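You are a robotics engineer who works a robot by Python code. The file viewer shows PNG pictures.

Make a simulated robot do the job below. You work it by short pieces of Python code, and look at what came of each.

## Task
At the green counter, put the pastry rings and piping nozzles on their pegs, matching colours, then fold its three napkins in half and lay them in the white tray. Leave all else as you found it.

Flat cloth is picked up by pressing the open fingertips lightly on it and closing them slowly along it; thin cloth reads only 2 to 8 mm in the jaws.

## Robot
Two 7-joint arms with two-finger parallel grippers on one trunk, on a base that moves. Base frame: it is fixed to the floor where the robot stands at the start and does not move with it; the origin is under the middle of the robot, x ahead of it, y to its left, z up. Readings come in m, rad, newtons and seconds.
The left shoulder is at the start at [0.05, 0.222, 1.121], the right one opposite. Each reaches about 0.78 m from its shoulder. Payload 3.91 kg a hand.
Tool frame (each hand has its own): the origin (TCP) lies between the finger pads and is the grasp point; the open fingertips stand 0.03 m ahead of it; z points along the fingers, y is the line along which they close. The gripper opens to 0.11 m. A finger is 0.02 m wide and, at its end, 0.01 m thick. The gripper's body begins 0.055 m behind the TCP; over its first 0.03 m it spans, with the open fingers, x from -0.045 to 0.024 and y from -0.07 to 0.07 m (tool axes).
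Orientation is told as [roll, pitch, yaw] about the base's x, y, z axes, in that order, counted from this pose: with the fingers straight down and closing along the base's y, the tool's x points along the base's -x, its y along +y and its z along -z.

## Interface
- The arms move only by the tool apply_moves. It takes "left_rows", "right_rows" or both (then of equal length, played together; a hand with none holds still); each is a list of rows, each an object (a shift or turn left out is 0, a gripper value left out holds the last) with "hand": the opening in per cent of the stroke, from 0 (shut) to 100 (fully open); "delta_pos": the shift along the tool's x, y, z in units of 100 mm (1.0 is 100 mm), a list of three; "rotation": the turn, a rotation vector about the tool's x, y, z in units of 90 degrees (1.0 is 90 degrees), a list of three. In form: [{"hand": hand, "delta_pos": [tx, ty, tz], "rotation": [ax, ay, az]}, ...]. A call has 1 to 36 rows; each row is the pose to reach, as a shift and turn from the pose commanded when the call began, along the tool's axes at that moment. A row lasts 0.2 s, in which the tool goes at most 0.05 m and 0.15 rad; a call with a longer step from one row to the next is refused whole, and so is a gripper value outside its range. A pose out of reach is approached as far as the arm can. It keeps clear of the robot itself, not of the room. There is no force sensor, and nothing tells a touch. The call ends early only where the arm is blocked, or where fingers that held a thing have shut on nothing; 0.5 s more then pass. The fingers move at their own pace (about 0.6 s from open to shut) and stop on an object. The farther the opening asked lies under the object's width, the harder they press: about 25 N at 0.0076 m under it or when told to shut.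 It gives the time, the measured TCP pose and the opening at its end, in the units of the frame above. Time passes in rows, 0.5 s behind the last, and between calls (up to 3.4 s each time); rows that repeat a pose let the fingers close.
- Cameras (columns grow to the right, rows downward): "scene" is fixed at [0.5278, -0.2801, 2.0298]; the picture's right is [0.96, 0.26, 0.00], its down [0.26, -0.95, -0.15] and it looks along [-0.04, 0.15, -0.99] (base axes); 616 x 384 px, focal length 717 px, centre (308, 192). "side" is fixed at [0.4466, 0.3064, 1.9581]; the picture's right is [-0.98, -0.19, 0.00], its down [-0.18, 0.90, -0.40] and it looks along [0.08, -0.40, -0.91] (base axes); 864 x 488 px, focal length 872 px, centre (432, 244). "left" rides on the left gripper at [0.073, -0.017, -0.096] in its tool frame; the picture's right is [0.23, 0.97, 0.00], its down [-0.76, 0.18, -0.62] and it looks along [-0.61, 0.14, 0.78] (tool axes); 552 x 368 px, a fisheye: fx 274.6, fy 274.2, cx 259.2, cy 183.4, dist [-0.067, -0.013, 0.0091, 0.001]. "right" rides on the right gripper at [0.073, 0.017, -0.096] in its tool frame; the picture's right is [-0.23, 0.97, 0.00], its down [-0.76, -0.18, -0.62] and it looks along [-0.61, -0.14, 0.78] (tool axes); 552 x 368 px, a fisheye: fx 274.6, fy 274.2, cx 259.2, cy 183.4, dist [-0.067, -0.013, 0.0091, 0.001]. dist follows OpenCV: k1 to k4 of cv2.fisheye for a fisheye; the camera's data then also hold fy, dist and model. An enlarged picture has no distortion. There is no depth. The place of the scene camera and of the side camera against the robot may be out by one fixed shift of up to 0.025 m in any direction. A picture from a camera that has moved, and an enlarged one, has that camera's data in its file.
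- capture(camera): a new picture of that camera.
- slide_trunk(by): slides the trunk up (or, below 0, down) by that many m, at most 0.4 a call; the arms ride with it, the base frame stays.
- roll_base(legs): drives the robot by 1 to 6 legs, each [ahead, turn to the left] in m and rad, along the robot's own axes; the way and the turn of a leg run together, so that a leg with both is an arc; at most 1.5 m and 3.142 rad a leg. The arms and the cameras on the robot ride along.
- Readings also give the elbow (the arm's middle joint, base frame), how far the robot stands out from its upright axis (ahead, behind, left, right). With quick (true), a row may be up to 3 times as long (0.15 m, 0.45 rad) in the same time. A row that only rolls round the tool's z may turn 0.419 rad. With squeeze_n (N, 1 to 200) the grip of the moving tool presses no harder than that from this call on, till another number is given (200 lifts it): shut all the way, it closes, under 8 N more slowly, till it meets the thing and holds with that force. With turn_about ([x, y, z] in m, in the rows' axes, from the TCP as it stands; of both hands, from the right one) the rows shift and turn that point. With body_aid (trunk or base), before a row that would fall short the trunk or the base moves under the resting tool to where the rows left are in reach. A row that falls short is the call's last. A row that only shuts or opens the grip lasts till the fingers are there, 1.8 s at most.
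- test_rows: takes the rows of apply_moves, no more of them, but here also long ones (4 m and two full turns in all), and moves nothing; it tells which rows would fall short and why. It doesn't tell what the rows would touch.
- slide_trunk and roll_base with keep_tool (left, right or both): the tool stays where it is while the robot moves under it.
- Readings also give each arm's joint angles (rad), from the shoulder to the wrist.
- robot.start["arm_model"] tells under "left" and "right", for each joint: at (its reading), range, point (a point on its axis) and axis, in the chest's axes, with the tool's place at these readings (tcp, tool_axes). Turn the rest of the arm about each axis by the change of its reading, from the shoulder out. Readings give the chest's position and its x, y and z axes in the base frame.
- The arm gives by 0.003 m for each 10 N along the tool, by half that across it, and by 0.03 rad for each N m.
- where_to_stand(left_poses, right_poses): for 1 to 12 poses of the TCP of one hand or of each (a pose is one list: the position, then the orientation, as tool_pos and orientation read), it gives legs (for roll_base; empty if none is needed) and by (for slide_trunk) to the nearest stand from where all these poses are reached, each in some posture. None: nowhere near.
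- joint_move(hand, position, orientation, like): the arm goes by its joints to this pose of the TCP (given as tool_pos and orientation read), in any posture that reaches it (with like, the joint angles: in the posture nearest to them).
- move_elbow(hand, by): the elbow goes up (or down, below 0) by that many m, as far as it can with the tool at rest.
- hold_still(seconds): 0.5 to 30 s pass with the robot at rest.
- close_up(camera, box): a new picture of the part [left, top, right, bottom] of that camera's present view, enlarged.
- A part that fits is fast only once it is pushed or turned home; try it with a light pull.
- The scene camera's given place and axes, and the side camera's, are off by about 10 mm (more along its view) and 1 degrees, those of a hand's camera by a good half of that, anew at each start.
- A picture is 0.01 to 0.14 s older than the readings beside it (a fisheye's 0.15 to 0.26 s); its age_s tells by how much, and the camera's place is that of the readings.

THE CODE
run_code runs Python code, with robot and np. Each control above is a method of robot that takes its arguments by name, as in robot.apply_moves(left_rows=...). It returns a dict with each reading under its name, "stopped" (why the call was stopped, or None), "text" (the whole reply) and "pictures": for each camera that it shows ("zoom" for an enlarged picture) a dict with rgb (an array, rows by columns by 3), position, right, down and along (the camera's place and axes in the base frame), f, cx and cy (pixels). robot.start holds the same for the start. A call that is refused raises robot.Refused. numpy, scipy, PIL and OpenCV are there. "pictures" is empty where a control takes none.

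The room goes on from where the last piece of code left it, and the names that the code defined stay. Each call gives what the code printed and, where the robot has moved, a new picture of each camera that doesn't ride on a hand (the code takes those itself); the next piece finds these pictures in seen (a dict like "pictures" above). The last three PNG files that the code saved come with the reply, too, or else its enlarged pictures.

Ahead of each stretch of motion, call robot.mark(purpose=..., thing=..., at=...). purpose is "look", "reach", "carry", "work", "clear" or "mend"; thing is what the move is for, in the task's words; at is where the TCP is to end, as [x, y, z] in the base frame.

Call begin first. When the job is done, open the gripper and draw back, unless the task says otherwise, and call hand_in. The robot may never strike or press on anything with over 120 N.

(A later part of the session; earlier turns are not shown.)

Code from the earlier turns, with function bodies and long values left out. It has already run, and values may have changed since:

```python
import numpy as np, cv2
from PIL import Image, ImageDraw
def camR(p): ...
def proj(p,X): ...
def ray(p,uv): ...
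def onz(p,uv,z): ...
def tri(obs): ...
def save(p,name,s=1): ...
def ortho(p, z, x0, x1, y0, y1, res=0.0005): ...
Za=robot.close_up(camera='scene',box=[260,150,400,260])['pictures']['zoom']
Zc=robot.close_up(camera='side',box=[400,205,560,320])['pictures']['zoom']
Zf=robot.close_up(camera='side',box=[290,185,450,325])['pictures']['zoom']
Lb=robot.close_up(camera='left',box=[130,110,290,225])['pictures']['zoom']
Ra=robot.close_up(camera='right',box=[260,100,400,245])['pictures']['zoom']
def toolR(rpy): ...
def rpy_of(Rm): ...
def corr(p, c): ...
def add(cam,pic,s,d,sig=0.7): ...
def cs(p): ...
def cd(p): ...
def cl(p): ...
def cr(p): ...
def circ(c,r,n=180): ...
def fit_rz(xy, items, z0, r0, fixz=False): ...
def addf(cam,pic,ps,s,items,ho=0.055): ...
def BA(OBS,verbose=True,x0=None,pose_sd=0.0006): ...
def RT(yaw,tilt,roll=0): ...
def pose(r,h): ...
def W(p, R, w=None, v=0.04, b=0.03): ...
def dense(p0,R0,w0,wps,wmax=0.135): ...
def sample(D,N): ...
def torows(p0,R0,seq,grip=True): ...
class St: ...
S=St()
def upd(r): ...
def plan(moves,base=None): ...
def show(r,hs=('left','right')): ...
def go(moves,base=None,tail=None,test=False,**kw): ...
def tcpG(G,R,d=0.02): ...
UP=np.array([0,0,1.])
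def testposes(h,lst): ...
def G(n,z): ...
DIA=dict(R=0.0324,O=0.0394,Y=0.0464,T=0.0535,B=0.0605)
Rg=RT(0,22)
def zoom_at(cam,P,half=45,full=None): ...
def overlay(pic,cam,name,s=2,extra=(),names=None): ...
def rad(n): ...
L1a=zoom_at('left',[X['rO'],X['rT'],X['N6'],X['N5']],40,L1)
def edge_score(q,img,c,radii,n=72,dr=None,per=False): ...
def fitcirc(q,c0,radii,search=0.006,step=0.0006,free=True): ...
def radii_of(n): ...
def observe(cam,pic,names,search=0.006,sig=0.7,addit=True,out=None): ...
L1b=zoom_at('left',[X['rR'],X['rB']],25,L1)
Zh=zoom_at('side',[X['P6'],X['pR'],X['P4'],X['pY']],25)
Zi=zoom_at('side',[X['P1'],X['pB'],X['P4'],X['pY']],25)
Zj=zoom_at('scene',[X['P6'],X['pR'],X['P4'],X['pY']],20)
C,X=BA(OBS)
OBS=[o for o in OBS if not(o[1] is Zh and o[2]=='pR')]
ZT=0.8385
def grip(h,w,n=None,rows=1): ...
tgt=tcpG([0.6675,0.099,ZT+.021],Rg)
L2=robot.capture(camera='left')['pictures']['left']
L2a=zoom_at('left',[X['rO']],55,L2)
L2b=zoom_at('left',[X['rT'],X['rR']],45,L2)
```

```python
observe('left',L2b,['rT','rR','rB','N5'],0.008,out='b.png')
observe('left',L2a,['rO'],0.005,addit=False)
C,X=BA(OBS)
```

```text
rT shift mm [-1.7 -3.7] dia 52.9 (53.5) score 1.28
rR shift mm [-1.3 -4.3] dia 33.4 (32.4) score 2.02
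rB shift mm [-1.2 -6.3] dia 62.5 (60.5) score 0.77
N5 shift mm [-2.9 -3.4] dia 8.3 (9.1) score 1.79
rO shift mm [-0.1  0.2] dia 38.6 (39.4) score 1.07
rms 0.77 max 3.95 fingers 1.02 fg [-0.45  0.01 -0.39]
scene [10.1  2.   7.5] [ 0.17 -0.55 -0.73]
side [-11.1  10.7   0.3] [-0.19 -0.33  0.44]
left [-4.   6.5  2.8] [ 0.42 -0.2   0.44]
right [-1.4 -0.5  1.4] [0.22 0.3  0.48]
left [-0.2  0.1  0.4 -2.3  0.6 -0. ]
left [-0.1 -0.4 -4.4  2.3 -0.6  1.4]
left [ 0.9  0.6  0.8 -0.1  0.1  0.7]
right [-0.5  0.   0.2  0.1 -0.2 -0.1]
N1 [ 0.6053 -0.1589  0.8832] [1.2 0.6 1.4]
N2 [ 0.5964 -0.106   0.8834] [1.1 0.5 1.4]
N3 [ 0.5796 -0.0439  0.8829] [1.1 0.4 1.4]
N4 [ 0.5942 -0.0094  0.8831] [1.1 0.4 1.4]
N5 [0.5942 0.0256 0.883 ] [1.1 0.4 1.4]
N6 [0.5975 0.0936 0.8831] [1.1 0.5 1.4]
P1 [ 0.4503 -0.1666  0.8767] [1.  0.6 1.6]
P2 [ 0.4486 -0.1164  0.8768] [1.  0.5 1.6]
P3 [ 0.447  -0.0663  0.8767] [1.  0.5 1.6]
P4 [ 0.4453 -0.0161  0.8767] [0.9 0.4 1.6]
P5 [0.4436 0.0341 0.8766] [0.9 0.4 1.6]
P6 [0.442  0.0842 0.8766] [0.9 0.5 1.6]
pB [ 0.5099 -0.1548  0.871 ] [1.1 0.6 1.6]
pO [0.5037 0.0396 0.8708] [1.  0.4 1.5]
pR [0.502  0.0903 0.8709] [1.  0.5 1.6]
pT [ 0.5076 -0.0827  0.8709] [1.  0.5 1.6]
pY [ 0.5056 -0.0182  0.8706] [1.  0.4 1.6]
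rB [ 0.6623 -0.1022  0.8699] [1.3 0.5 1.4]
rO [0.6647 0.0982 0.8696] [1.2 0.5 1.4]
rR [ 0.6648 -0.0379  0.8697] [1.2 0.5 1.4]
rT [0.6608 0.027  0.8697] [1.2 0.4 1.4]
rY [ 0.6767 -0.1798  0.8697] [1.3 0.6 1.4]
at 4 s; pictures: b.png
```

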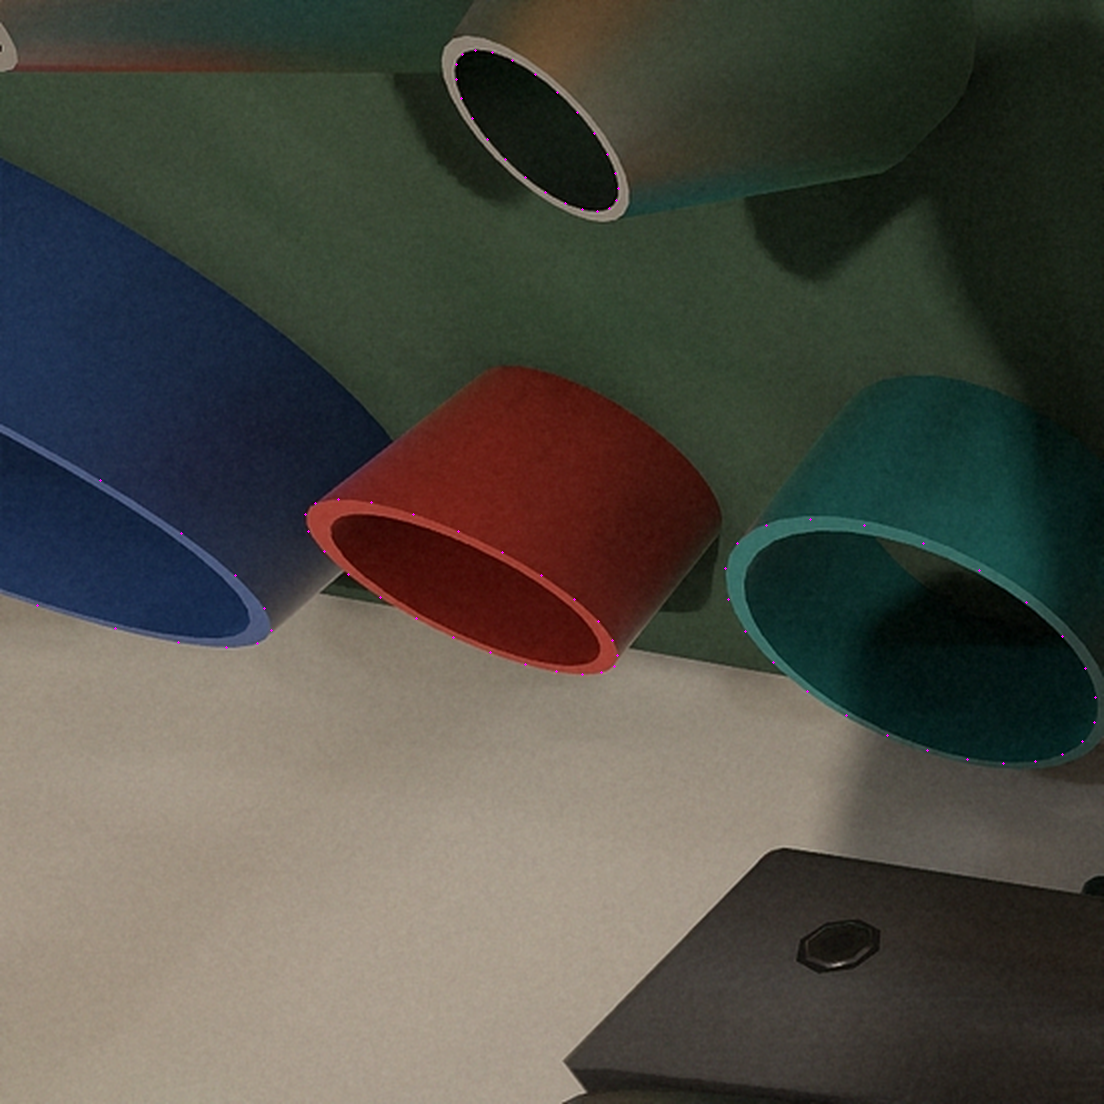

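```python
OBS=[o for o in OBS if not(o[1] is L1a or o[1] is L1b or (o[1] is L2b and o[2]=='rB'))]
C,X=BA(OBS)
ZT=np.mean([X[n][2] for n in X if n[0]=='r'])-0.030
q=cl(L2a); c,rr,s=fitcirc(q,X['rO'],radii_of('rO'),0.004); print(c,rr*2,s,c-X['rO'])
overlay(L2a,'left','a.png',extra=[(c,rr),(c-UP*0.03,rr)],names=[])
p0,R0_=S.pose['left']; print('ring top in tool',R0_.T@(c-p0),'G',p0+0.02*R0_[:,2])
print('P1 base',fit_rz(X['P1'],[(cd(Zc),1.5,dict(l=793,r=879,b=301)),(cr(Ra),2,dict(t=259,l=263,r=359))],0.86,0.01))
print('pB base',fit_rz(X['pB'],[(cd(Zc),1.5,dict(l=427,r=676,b=380)),(cr(Ra),2,dict(t=431)),(cs(Za),2,dict(l=420,r=650,b=637))],0.86,0.02))
print('N2 base',fit_rz(X['N2'],[(cd(Zc),1.5,dict(l=56,r=170,b=491)),(cr(Ra),2,dict(t=689,l=566))],0.84,0.012))
print('rR base',fit_rz(X['rR'],[(cd(Zf),1.5,dict(r=535,b=717)),(cl(Lb),2,dict(t=605,r=279)),(cl(L2b),2,dict(t=366,r=722))],0.84,0.02))
print('rT base',fit_rz(X['rT'],[(cl(L2b),2,dict(t=376))],0.84,0.02675),ZT)
```

```text
rms 0.79 max 3.87 fingers 0.78 fg [-0.45 -0.04  0.06]
scene [11.3  1.5 10.6] [ 0.17 -0.64 -0.73]
side [-11.8   9.7   3.3] [-0.25 -0.25  0.4 ]
left [-4.   5.8  3.3] [ 0.25 -0.19  0.37]
right [-1.4 -0.7  1.9] [0.24 0.32 0.48]
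left [-0.2 -0.1 -0.1 -0.5  0.2  0.5]
left [ 0.3  0.3 -0.   0.5 -0.2  0.6]
right [-0.2 -0.1  0.2  0.2  0.1 -0.1]
N1 [ 0.6042 -0.1583  0.8835] [1.1 0.6 1.5]
N2 [ 0.5953 -0.1057  0.8837] [1.1 0.5 1.5]
N3 [ 0.5785 -0.0438  0.8833] [1.  0.5 1.5]
N4 [ 0.5931 -0.0094  0.8836] [1.1 0.5 1.5]
N5 [0.5932 0.0255 0.8833] [1.  0.5 1.4]
N6 [0.5964 0.0933 0.8835] [1.1 0.5 1.5]
P1 [ 0.4497 -0.1661  0.8771] [1.  0.6 1.6]
P2 [ 0.448  -0.1161  0.8772] [0.9 0.5 1.6]
P3 [ 0.4464 -0.0661  0.8771] [0.9 0.5 1.6]
P4 [ 0.4447 -0.0161  0.8772] [0.9 0.4 1.6]
P5 [0.443  0.0339 0.877 ] [0.9 0.5 1.6]
P6 [0.4413 0.0839 0.8771] [0.9 0.5 1.6]
pB [ 0.5091 -0.1543  0.8714] [1.  0.6 1.6]
pO [0.5029 0.0394 0.8712] [1.  0.5 1.5]
pR [0.5011 0.09   0.8713] [1.  0.5 1.6]
pT [ 0.5068 -0.0825  0.8713] [1.  0.5 1.6]
pY [ 0.5048 -0.0181  0.871 ] [1.  0.5 1.5]
rB [ 0.6611 -0.1019  0.8696] [1.2 0.6 1.4]
rO [0.6634 0.098  0.8696] [1.2 0.6 1.4]
rR [ 0.6635 -0.0377  0.8698] [1.2 0.5 1.4]
rT [0.6595 0.0269 0.8697] [1.2 0.5 1.4]
rY [ 0.6754 -0.1793  0.8696] [1.2 0.7 1.4]
[0.66356391 0.09865302 0.86958517] 0.03940099930523508 1.692922759438926 [0.00014784 0.00067676 0.        ]
ring top in tool [0.00048058 0.00028508 0.00887486] G [0.66815523 0.09832272 0.85944162]
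P1 base ('z 0.8608 dia 0.0186', array([-2. , -0.7, -1.3,  0.9, -3. , -2.2]))
pB base ('z 0.8608 dia 0.0534', array([-0.5,  0.2, -2.2, -1.4, -1.9, -2.3,  0.5]))
N2 base ('z 0.8393 dia 0.0244', array([ 2.2,  1.7, -0.9,  0.5, -1.9]))
rR base ('z 0.8376 dia 0.0317', array([-0.9,  2.5,  0. ,  0.3,  0.1, -0.9]))
rT base ('z 0.8397 dia 0.0545', array([-0.])) 0.8396792609285417
at 4 s; pictures: a.png
```

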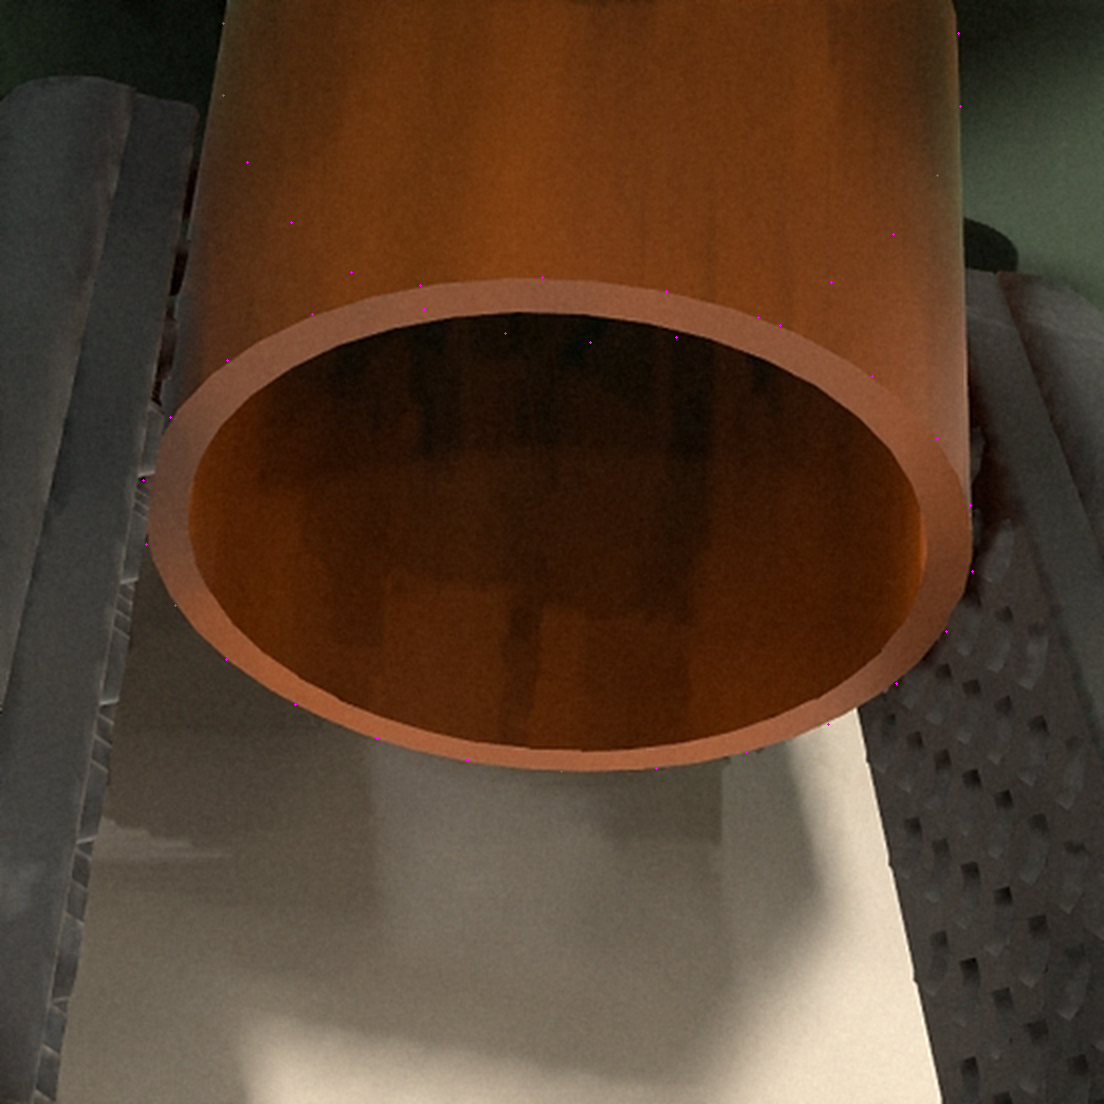

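```python
ZT=0.8395; ZB=0.8607
HELD={}
def hold(h,bottom):
    p0,R0_=S.pose[h]; HELD[h]=(R0_.T@(np.array(bottom)-p0),R0_.T@UP); print('held bottom in tool',np.round(HELD[h][0],4))
def tcp_for(h,B,R): return np.array(B)-R@HELD[h][0]
hold('left',[c[0],c[1]-0.0002,ZT])
Rp=RT(0,22); p0=S.pose['left'][0]
tgt=tcp_for('left',G('pO',ZB),Rp)
robot.mark(purpose='carry',thing='orange pastry ring',at=list(tgt))
top=p0[2]+0.066
r=go({'left':[W([p0[0],p0[1],top],Rp,b=0.025),W([tgt[0],tgt[1],top],Rp,b=0.04),W(tgt+UP*0.019,Rp,v=0.012)]})
L3=robot.capture(camera='left')['pictures']['left']
p0,R0_=S.pose['left']; Bm=p0+R0_@HELD['left'][0]; print('ring bottom',Bm,'peg',X['pO'])
L3a=zoom_at('left',[X['pO'],Bm+UP*0.03],50,L3); overlay(L3a,'left','a.png',extra=[(Bm,DIA['O']/2),(Bm+UP*0.03,DIA['O']/2)])
L3b=zoom_at('left',[X['pY'],X['pT'],X['N3'],X['N5']],30,L3); overlay(L3b,'left','b.png')
```

```text
held bottom in tool [0.0117 0.0001 0.0368]
left 10 rows; off by mm [-0.5 -0.5 -0.4] deg [ 0.11 -0.4   0.16]
left t 6.6 pos [0.4995, 0.0388, 0.9178] rpy [  0.1 -22.4   0.1] w 0.0383 q [1.672, 0.354, -1.782, 1.681, 1.255, -1.304, 1.401] elbow [0.335, 0.307, 1.145]
ring bottom [0.50270934 0.03902092 0.87932785] peg [0.50292101 0.03943366 0.87118348]
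at 7 s; pictures: scene, side, a.png, b.png
```

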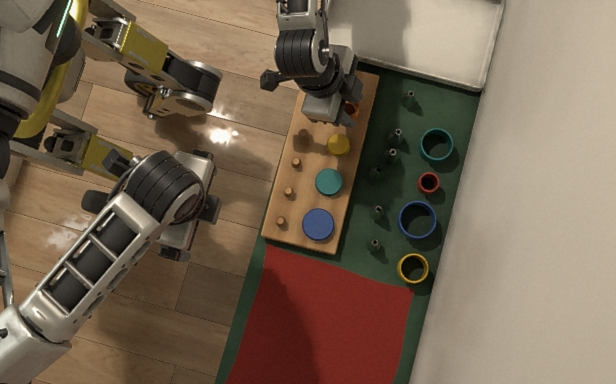

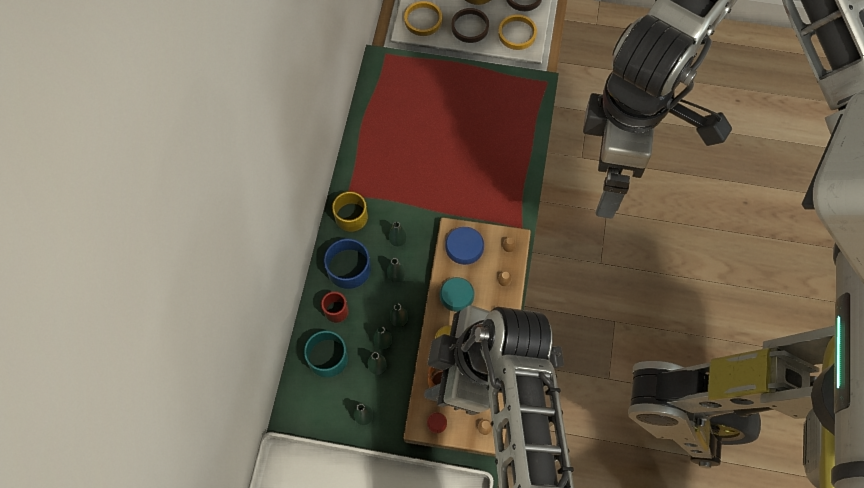

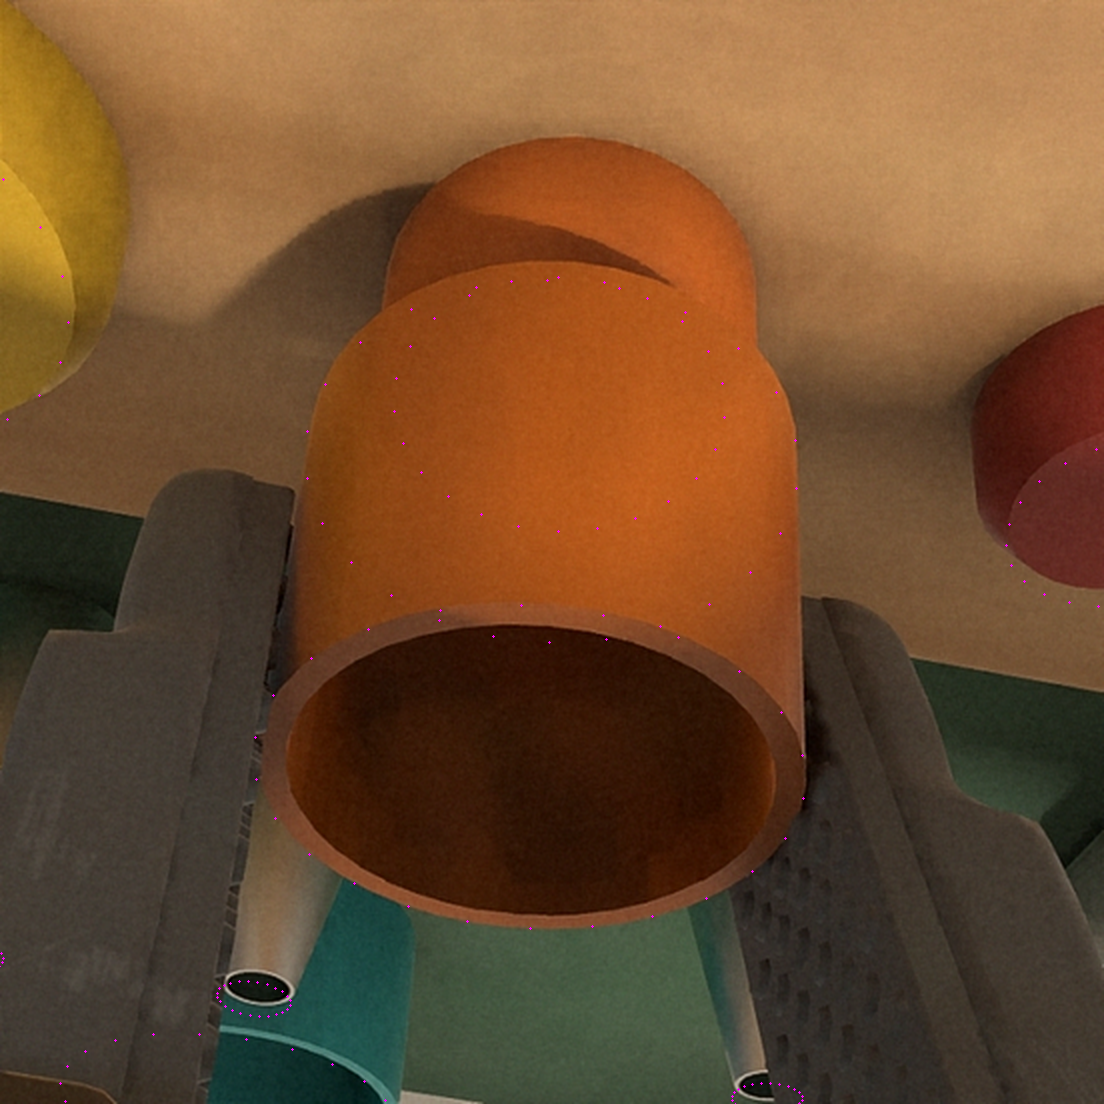

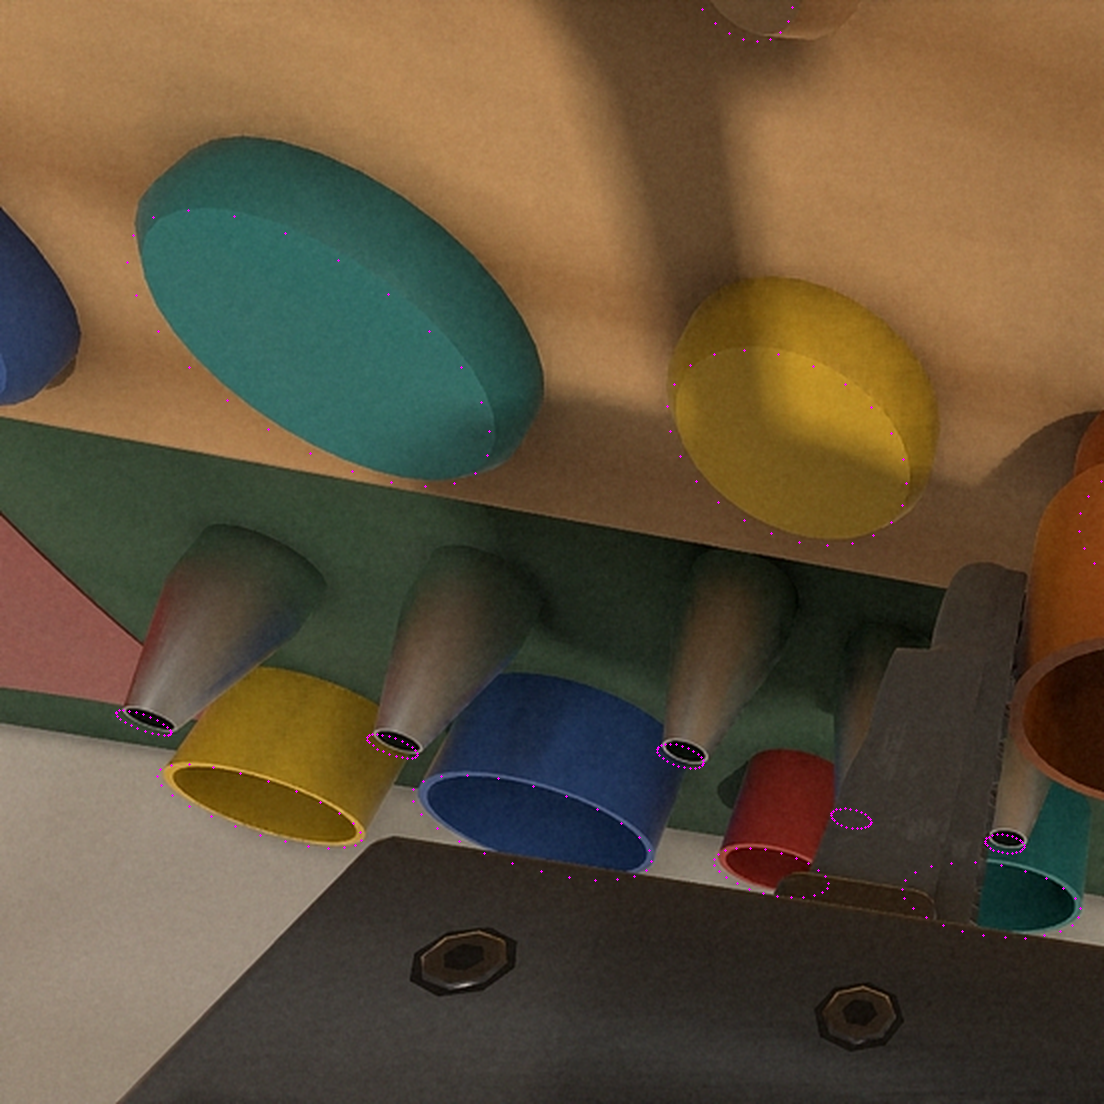

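```python
tgt=tcp_for('left',G('pO',ZB+0.0012),Rp)
r=go({'left':[W(tgt,Rp,v=0.008)]})
robot.mark(purpose='clear',thing='orange pastry ring',at=list(tgt))
r=grip('left',DIA['O']+0.008)
L4=robot.capture(camera='left')['pictures']['left']
L4a=zoom_at('left',[G('pO',ZB),G('pO',ZB+.03)],50,L4); overlay(L4a,'left','a.png',extra=[(G('pO',ZB),DIA['O']/2),(G('pO',ZB+.03),DIA['O']/2)],names=[])
L4b=zoom_at('left',[X['pY'],X['pT'],X['N3'],X['N5']],30,L4); observe('left',L4b,['pY','pT','N1','N2','N3'],0.002,0.5,out='b.png')
```

```text
left 3 rows; off by mm [ 0.5 -0.1 -0.1] deg [-0.    0.23  0.23]
left t 7.5 pos [0.5005, 0.0392, 0.9003] rpy [  0.  -21.8   0.2] w 0.0383 q [1.637, 0.349, -1.794, 1.663, 1.232, -1.281, 1.401] elbow [0.336, 0.306, 1.135]
left t 8.1 pos [0.5002, 0.0396, 0.9004] rpy [  0.  -21.8   0.1] w 0.0473 q [1.637, 0.351, -1.794, 1.667, 1.23, -1.281, 1.401] elbow [0.336, 0.306, 1.135]
pY shift mm [ 1.  -0.2] dia 34.3 (34.4) score 1.19
pT shift mm [ 0.9 -0.8] dia 41.3 (41.5) score 1.25
N1 shift mm [ 2.5 -1.9] dia 7.8 (9.1) score 2.90
N2 shift mm [ 1.6 -0.9] dia 7.8 (9.1) score 2.65
N3 shift mm [ 1.7 -0.4] dia 7.8 (9.1) score 2.68
at 8 s; pictures: scene, side, a.png, b.png
```

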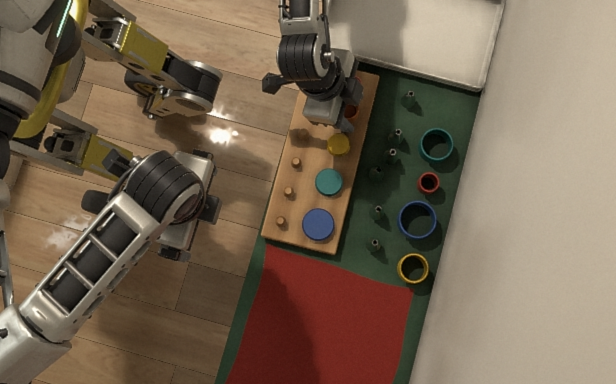

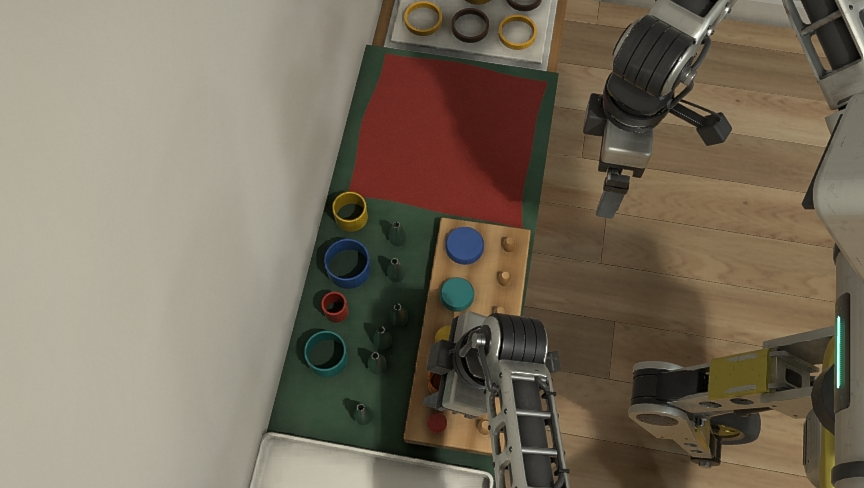

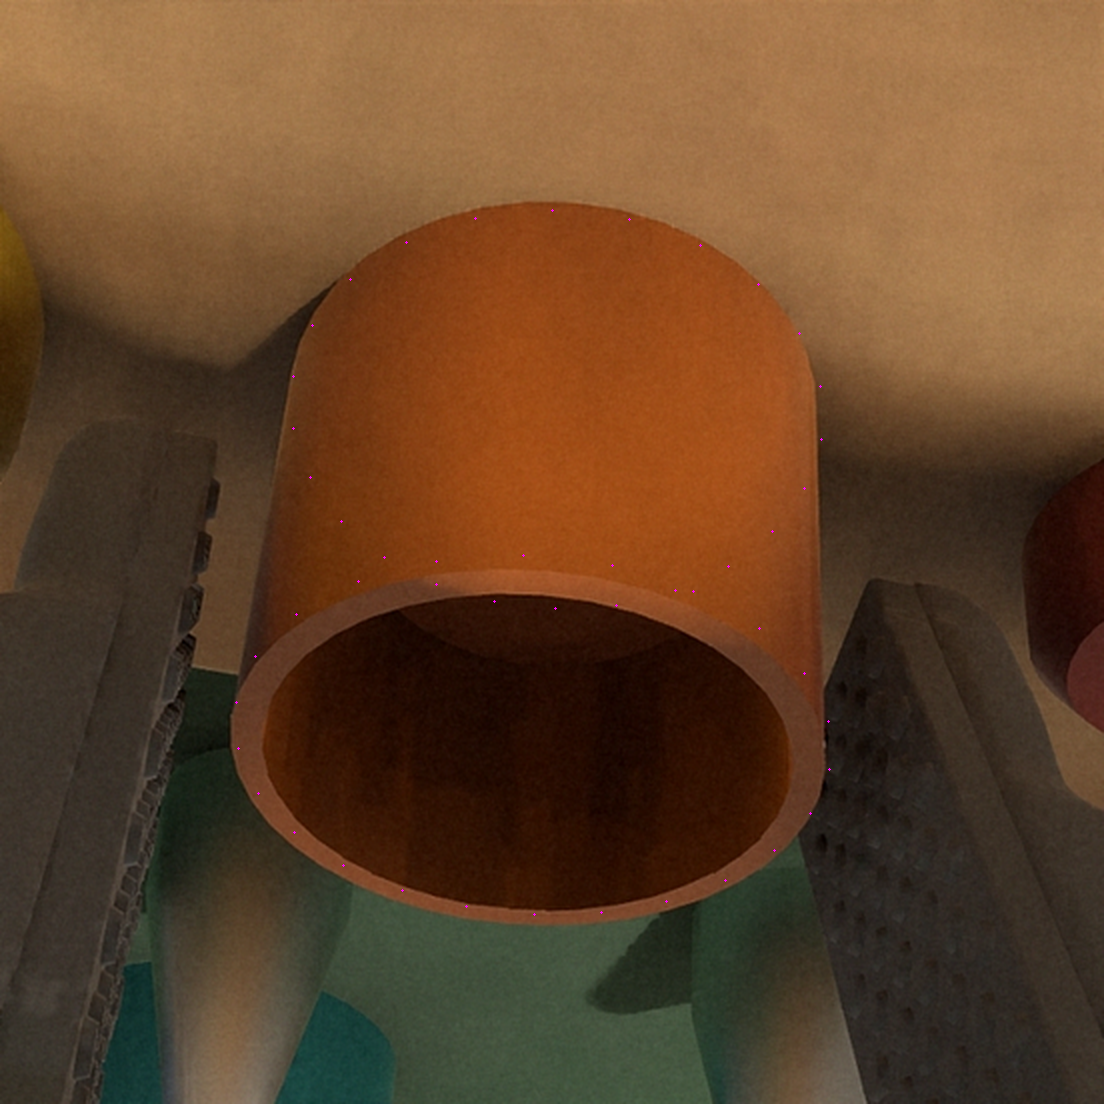

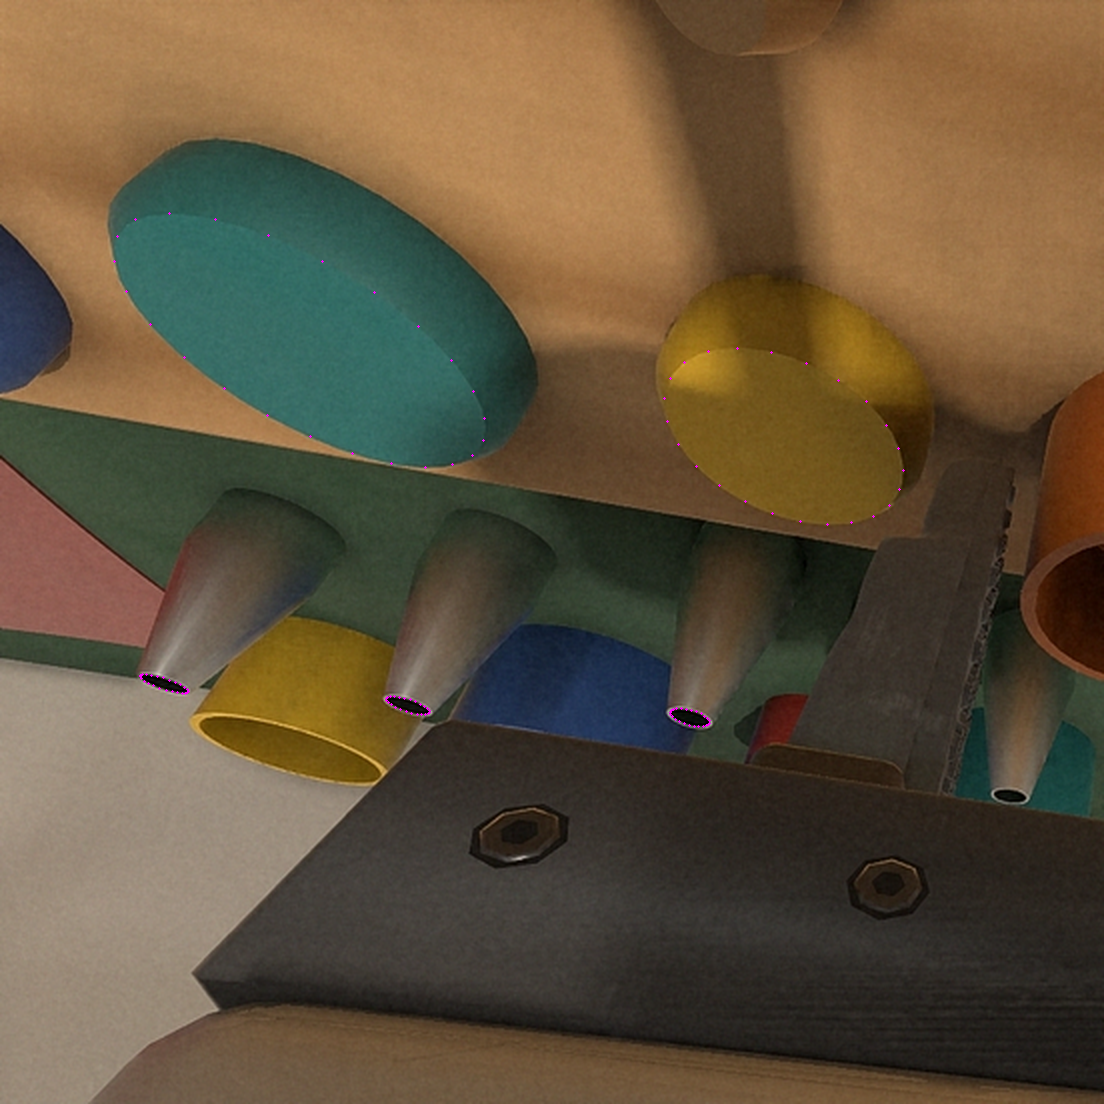

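```python
C,X=BA(OBS,verbose=False)
for n in ['rT','rR','rB','rY','pT','pR','pY','pB','N5','P3']: print(n,np.round(X[n],4))
RH=0.031
ZT=np.mean([X[n][2] for n in X if n[0]=='r'])-RH; ZB=np.mean([X[n][2] for n in X if n[0]=='p'])-0.0108; print(ZT,ZB)
def pick_path(h,tgt,R,w,clear=0.068,b1=0.025,pre=()):
    # clear: fingertip height over the counter on the way
    p0,R0_=S.pose[h]; top=ZT+clear+0.03
    return [W([p0[0],p0[1],max(top,p0[2]+0.04)],R0_,None,b=b1),*pre,W([tgt[0],tgt[1],top],R,w,b=0.022),W(tgt,R,w,v=0.025)]
Rg=RT(-5,24); tgt=tcpG(G('rT',ZT+.021),Rg,0.02)+np.array([0.001,0,0])
wp=pick_path('left',tgt,Rg,DIA['T']+0.008,0.075)
t=go({'left':wp},test=True)
if 'every row is in reach' in t['text']:
    robot.mark(purpose='reach',thing='teal pastry ring',at=list(tgt))
    r=go({'left':wp}); r=grip('left',0.0,12)
    def measure_ring(h,k):
        F=robot.capture(camera=h)['pictures'][h]; z=zoom_at(h,[X['r'+k],X['r'+k]-UP*RH],50+DIA[k]*500,F); q=corr(z,C[h])
        c,rr,s=fitcirc(q,X['r'+k],radii_of('r'+k),0.003); print('ring at',np.round(c,4),'dia',round(rr*2000,1),'shift',np.round((c-X['r'+k])*1000,1),round(s,2))
        overlay(z,h,'a.png',extra=[(c,rr),(c-UP*RH,rr)],names=[]); return c
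    c=measure_ring('left','T')
```

```text
rT [0.6592 0.0269 0.8703]
rR [ 0.6632 -0.0377  0.8703]
rB [ 0.6607 -0.1018  0.8702]
rY [ 0.6751 -0.1791  0.8702]
pT [ 0.5065 -0.0824  0.872 ]
pR [0.5009 0.09   0.8719]
pY [ 0.5045 -0.0181  0.8717]
pB [ 0.5088 -0.1542  0.872 ]
N5 [0.5929 0.0256 0.8839]
P3 [ 0.4461 -0.066   0.8777]
0.839220474678568 0.8610936046835683
9 rows: every row is in reach
left 9 rows; off by mm [-0.4 -0.8 -0.2] deg [ 0.17  0.09 -0.14]
left t 10.4 pos [0.6517, 0.0268, 0.8783] rpy [  0.2 -23.9  -5.2] w 0.062 q [1.499, 0.005, -1.733, 0.719, 1.372, -1.084, 0.712] elbow [0.347, 0.204, 1.096]
left t 11.5 pos [0.6517, 0.0268, 0.8785] rpy [  0.2 -23.9  -5.2] w 0.0521 q [1.499, 0.005, -1.733, 0.719, 1.372, -1.084, 0.712] elbow [0.347, 0.204, 1.097]
ring at [0.6588 0.0265 0.8703] dia 53.1 shift [-0.3 -0.4  0. ] 1.85
at 12 s; pictures: scene, side, a.png
```

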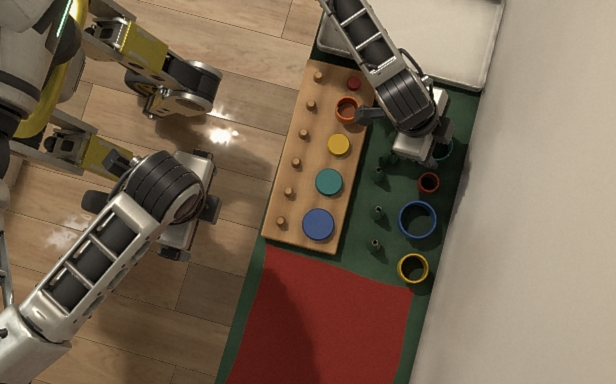

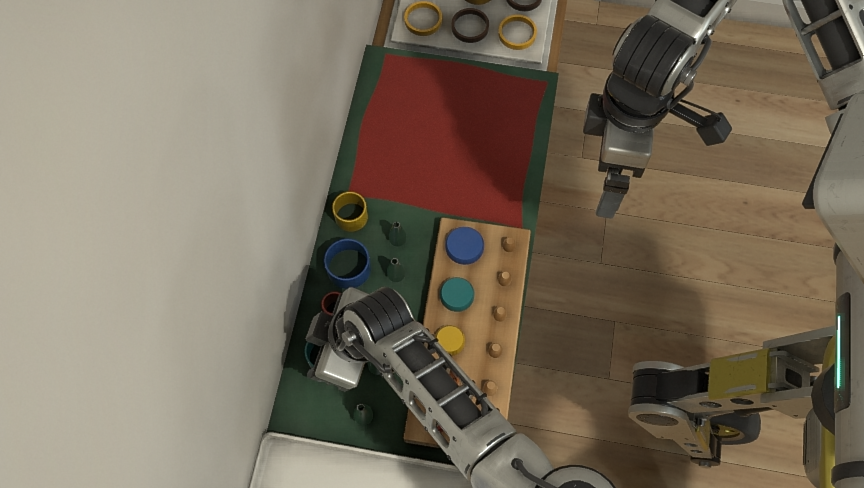

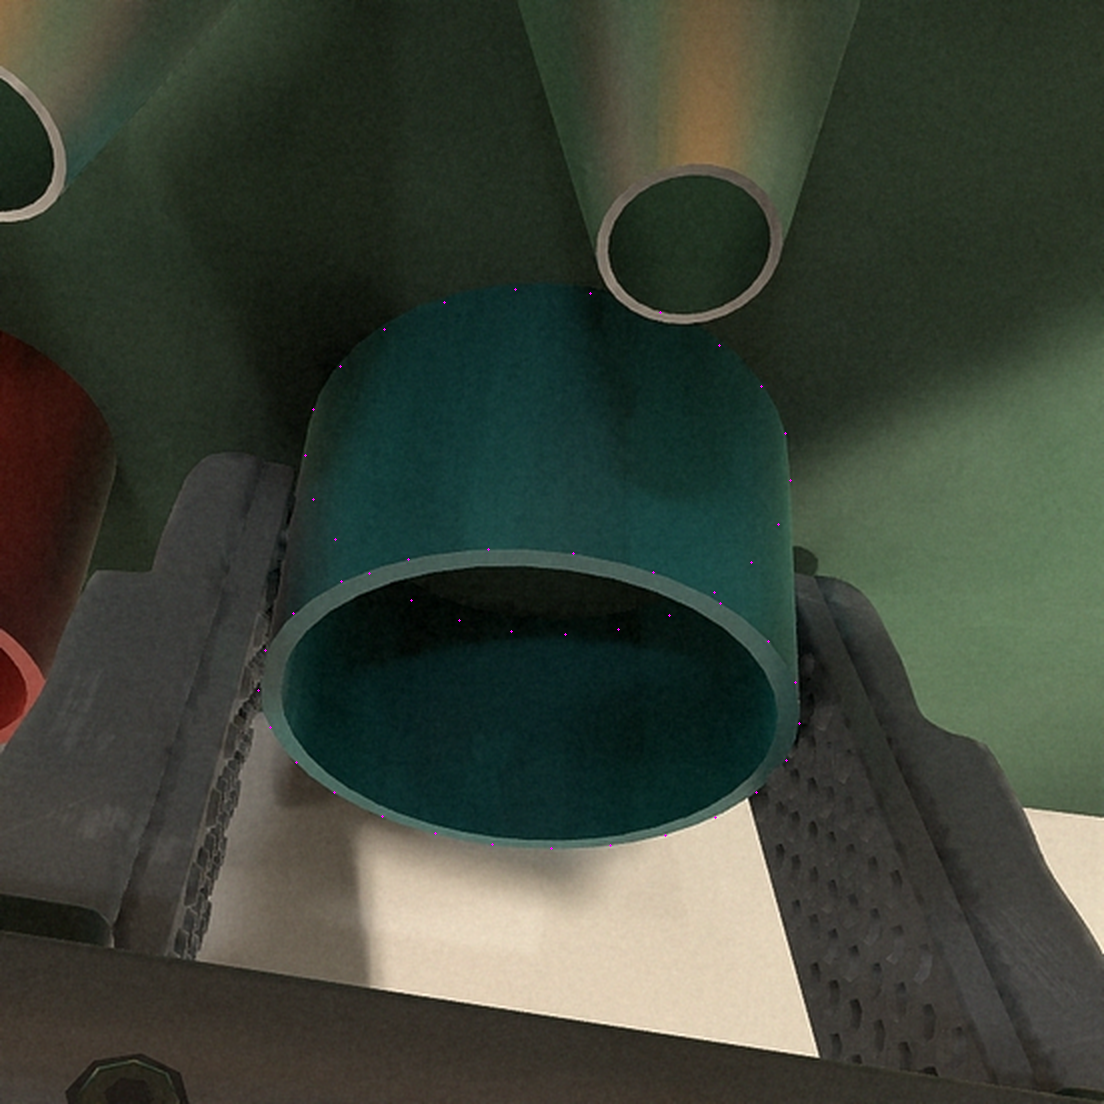

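```python
def place_path(h,B,R,lift=0.066,slow=0.016):
    p0,R0_=S.pose[h]; tgt=tcp_for(h,B,R); top=p0[2]+lift
    return [W([p0[0],p0[1],top],R0_,b=0.025),W([tgt[0],tgt[1],top],R,b=0.018),W(tgt+UP*slow,R,v=0.02,b=0),W(tgt,R,v=0.008)],tgt
def see_ring(h,k,name='a.png'):
    F=robot.capture(camera=h)['pictures'][h]; z=zoom_at(h,[G('p'+k,ZB),G('p'+k,ZB+RH)],50+DIA[k]*500,F)
    c,rr,s=fitcirc(corr(z,C[h]),G('p'+k,ZB+RH),radii_of('r'+k),0.003); print('ring top off peg mm',np.round((c-X['p'+k])[:2]*1000,1),'dia',round(rr*2000,1),round(s,2))
    overlay(z,h,name,extra=[(G('p'+k,ZB),DIA[k]/2),(G('p'+k,ZB+RH),DIA[k]/2)],names=[])
hold('left',[c[0],c[1],ZT])
Rp=RT(-18,24)
wp,tgt=place_path('left',G('pT',ZB+0.0006),Rp)
t=go({'left':wp},test=True)
if 'every row is in reach' in t['text']:
    robot.mark(purpose='carry',thing='teal pastry ring',at=list(tgt))
    r=go({'left':wp}); see_ring('left','T')
```

```text
held bottom in tool [0.0094 0.0002 0.0388]
11 rows: every row is in reach
left 11 rows; off by mm [ 0.1  0.  -0.4] deg [ 0.14 -0.23  0.27]
left t 14.1 pos [0.4996, -0.0804, 0.9006] rpy [  0.2 -24.2 -17.8] w 0.0521 q [1.609, 0.044, -1.775, 1.419, 1.244, -1.19, 1.168] elbow [0.348, 0.216, 1.128]
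ring top off peg mm [0.8 0.1] dia 53.6 1.41
at 14 s; pictures: scene, side, a.png
```

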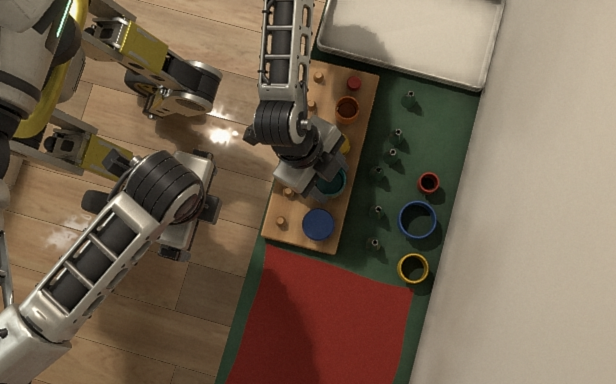

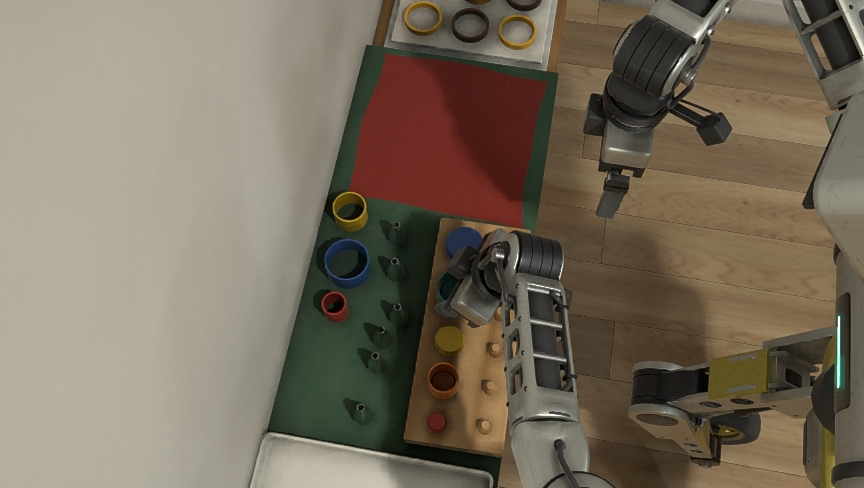

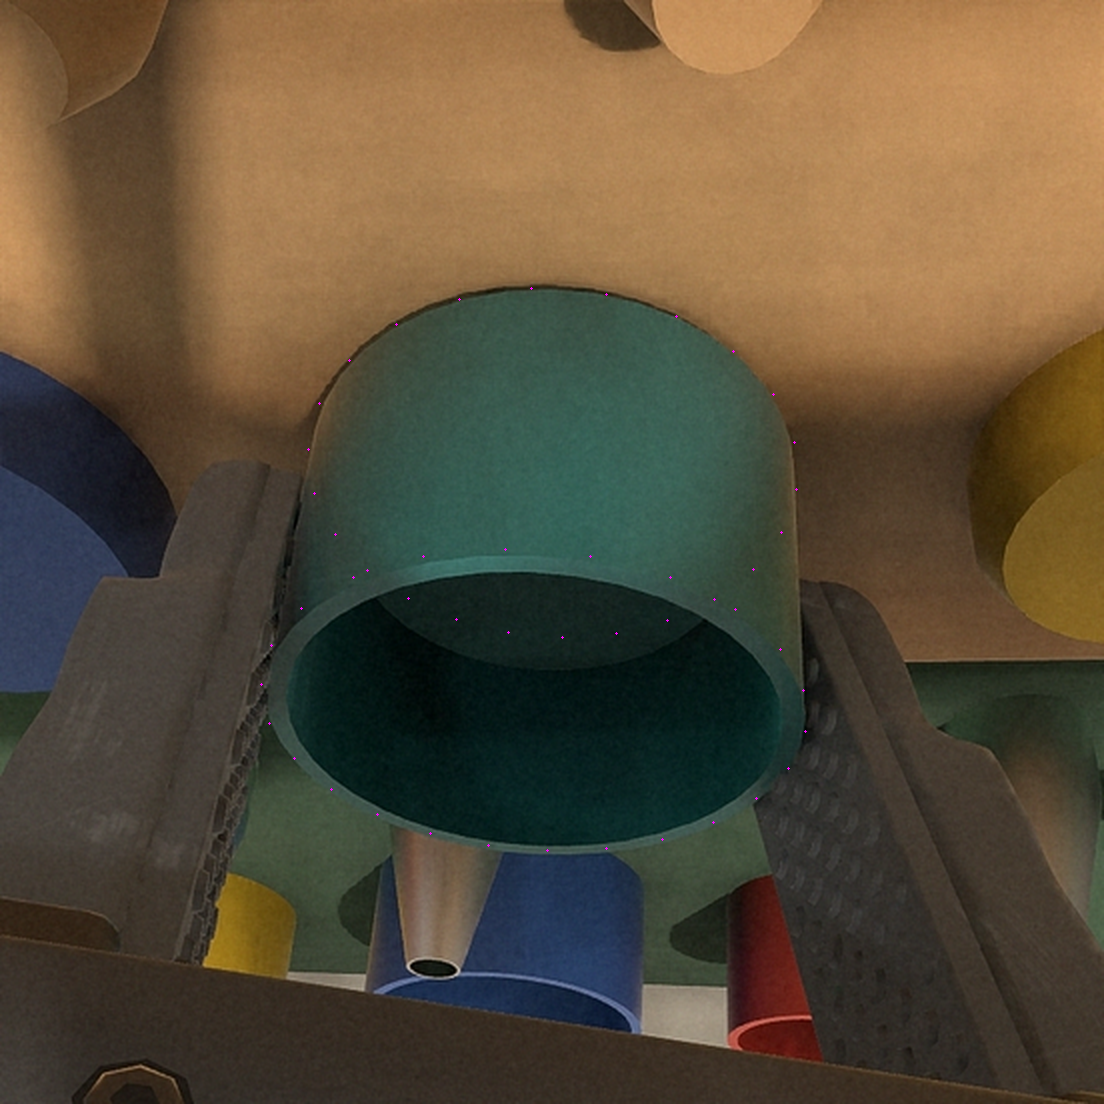

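```python
robot.mark(purpose='clear',thing='teal pastry ring',at=list(S.pose['left'][0]))
r=grip('left',DIA['T']+0.006)
Rg=RT(-8,28); tgt=tcpG(G('rR',ZT+.021),Rg,0.02)+np.array([0.001,0.0008,0])
wp=pick_path('left',tgt,Rg,DIA['R']+0.008,0.075)
t=go({'left':wp},test=True)
if 'every row is in reach' in t['text']:
    robot.mark(purpose='reach',thing='red pastry ring',at=list(tgt))
    r=go({'left':wp}); r=grip('left',0.0,12); c=measure_ring('left','R')
q=cl(L4b); ex=[]
for n in ('N1','N2','N3'):
    cc=fitcirc(q,X[n],radii_of(n),0.002)[0]
    ex+=[(np.array([cc[0],cc[1],ZT+z]),0.0122) for z in (0,0.01)]
overlay(L4b,'left','b.png',extra=ex,names=[]); Image.open('b.png').crop((100,440,850,760)).resize((1500,640),Image.LANCZOS).save('b.png')
```

```text
left t 14.7 pos [0.4995, -0.0804, 0.9004] rpy [  0.2 -24.1 -17.9] w 0.0591 q [1.607, 0.044, -1.775, 1.419, 1.244, -1.192, 1.168] elbow [0.348, 0.216, 1.128]
9 rows: every row is in reach
left 9 rows; off by mm [ 0.7 -0.6  0. ] deg [-0.15  0.   -0.39]
left t 16.9 pos [0.6556, -0.0362, 0.8779] rpy [ -0.2 -28.   -8.3] w 0.0402 q [1.454, -0.194, -1.676, 0.499, 1.297, -1.023, 0.653] elbow [0.336, 0.145, 1.085]
left t 18.0 pos [0.6556, -0.0361, 0.8779] rpy [ -0.2 -28.1  -8.3] w 0.031 q [1.454, -0.194, -1.674, 0.499, 1.295, -1.023, 0.653] elbow [0.336, 0.145, 1.085]
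ring at [ 0.6638 -0.0369  0.8703] dia 32.3 shift [0.6 0.7 0. ] 1.96
at 18 s; pictures: scene, side, a.png, b.png
```

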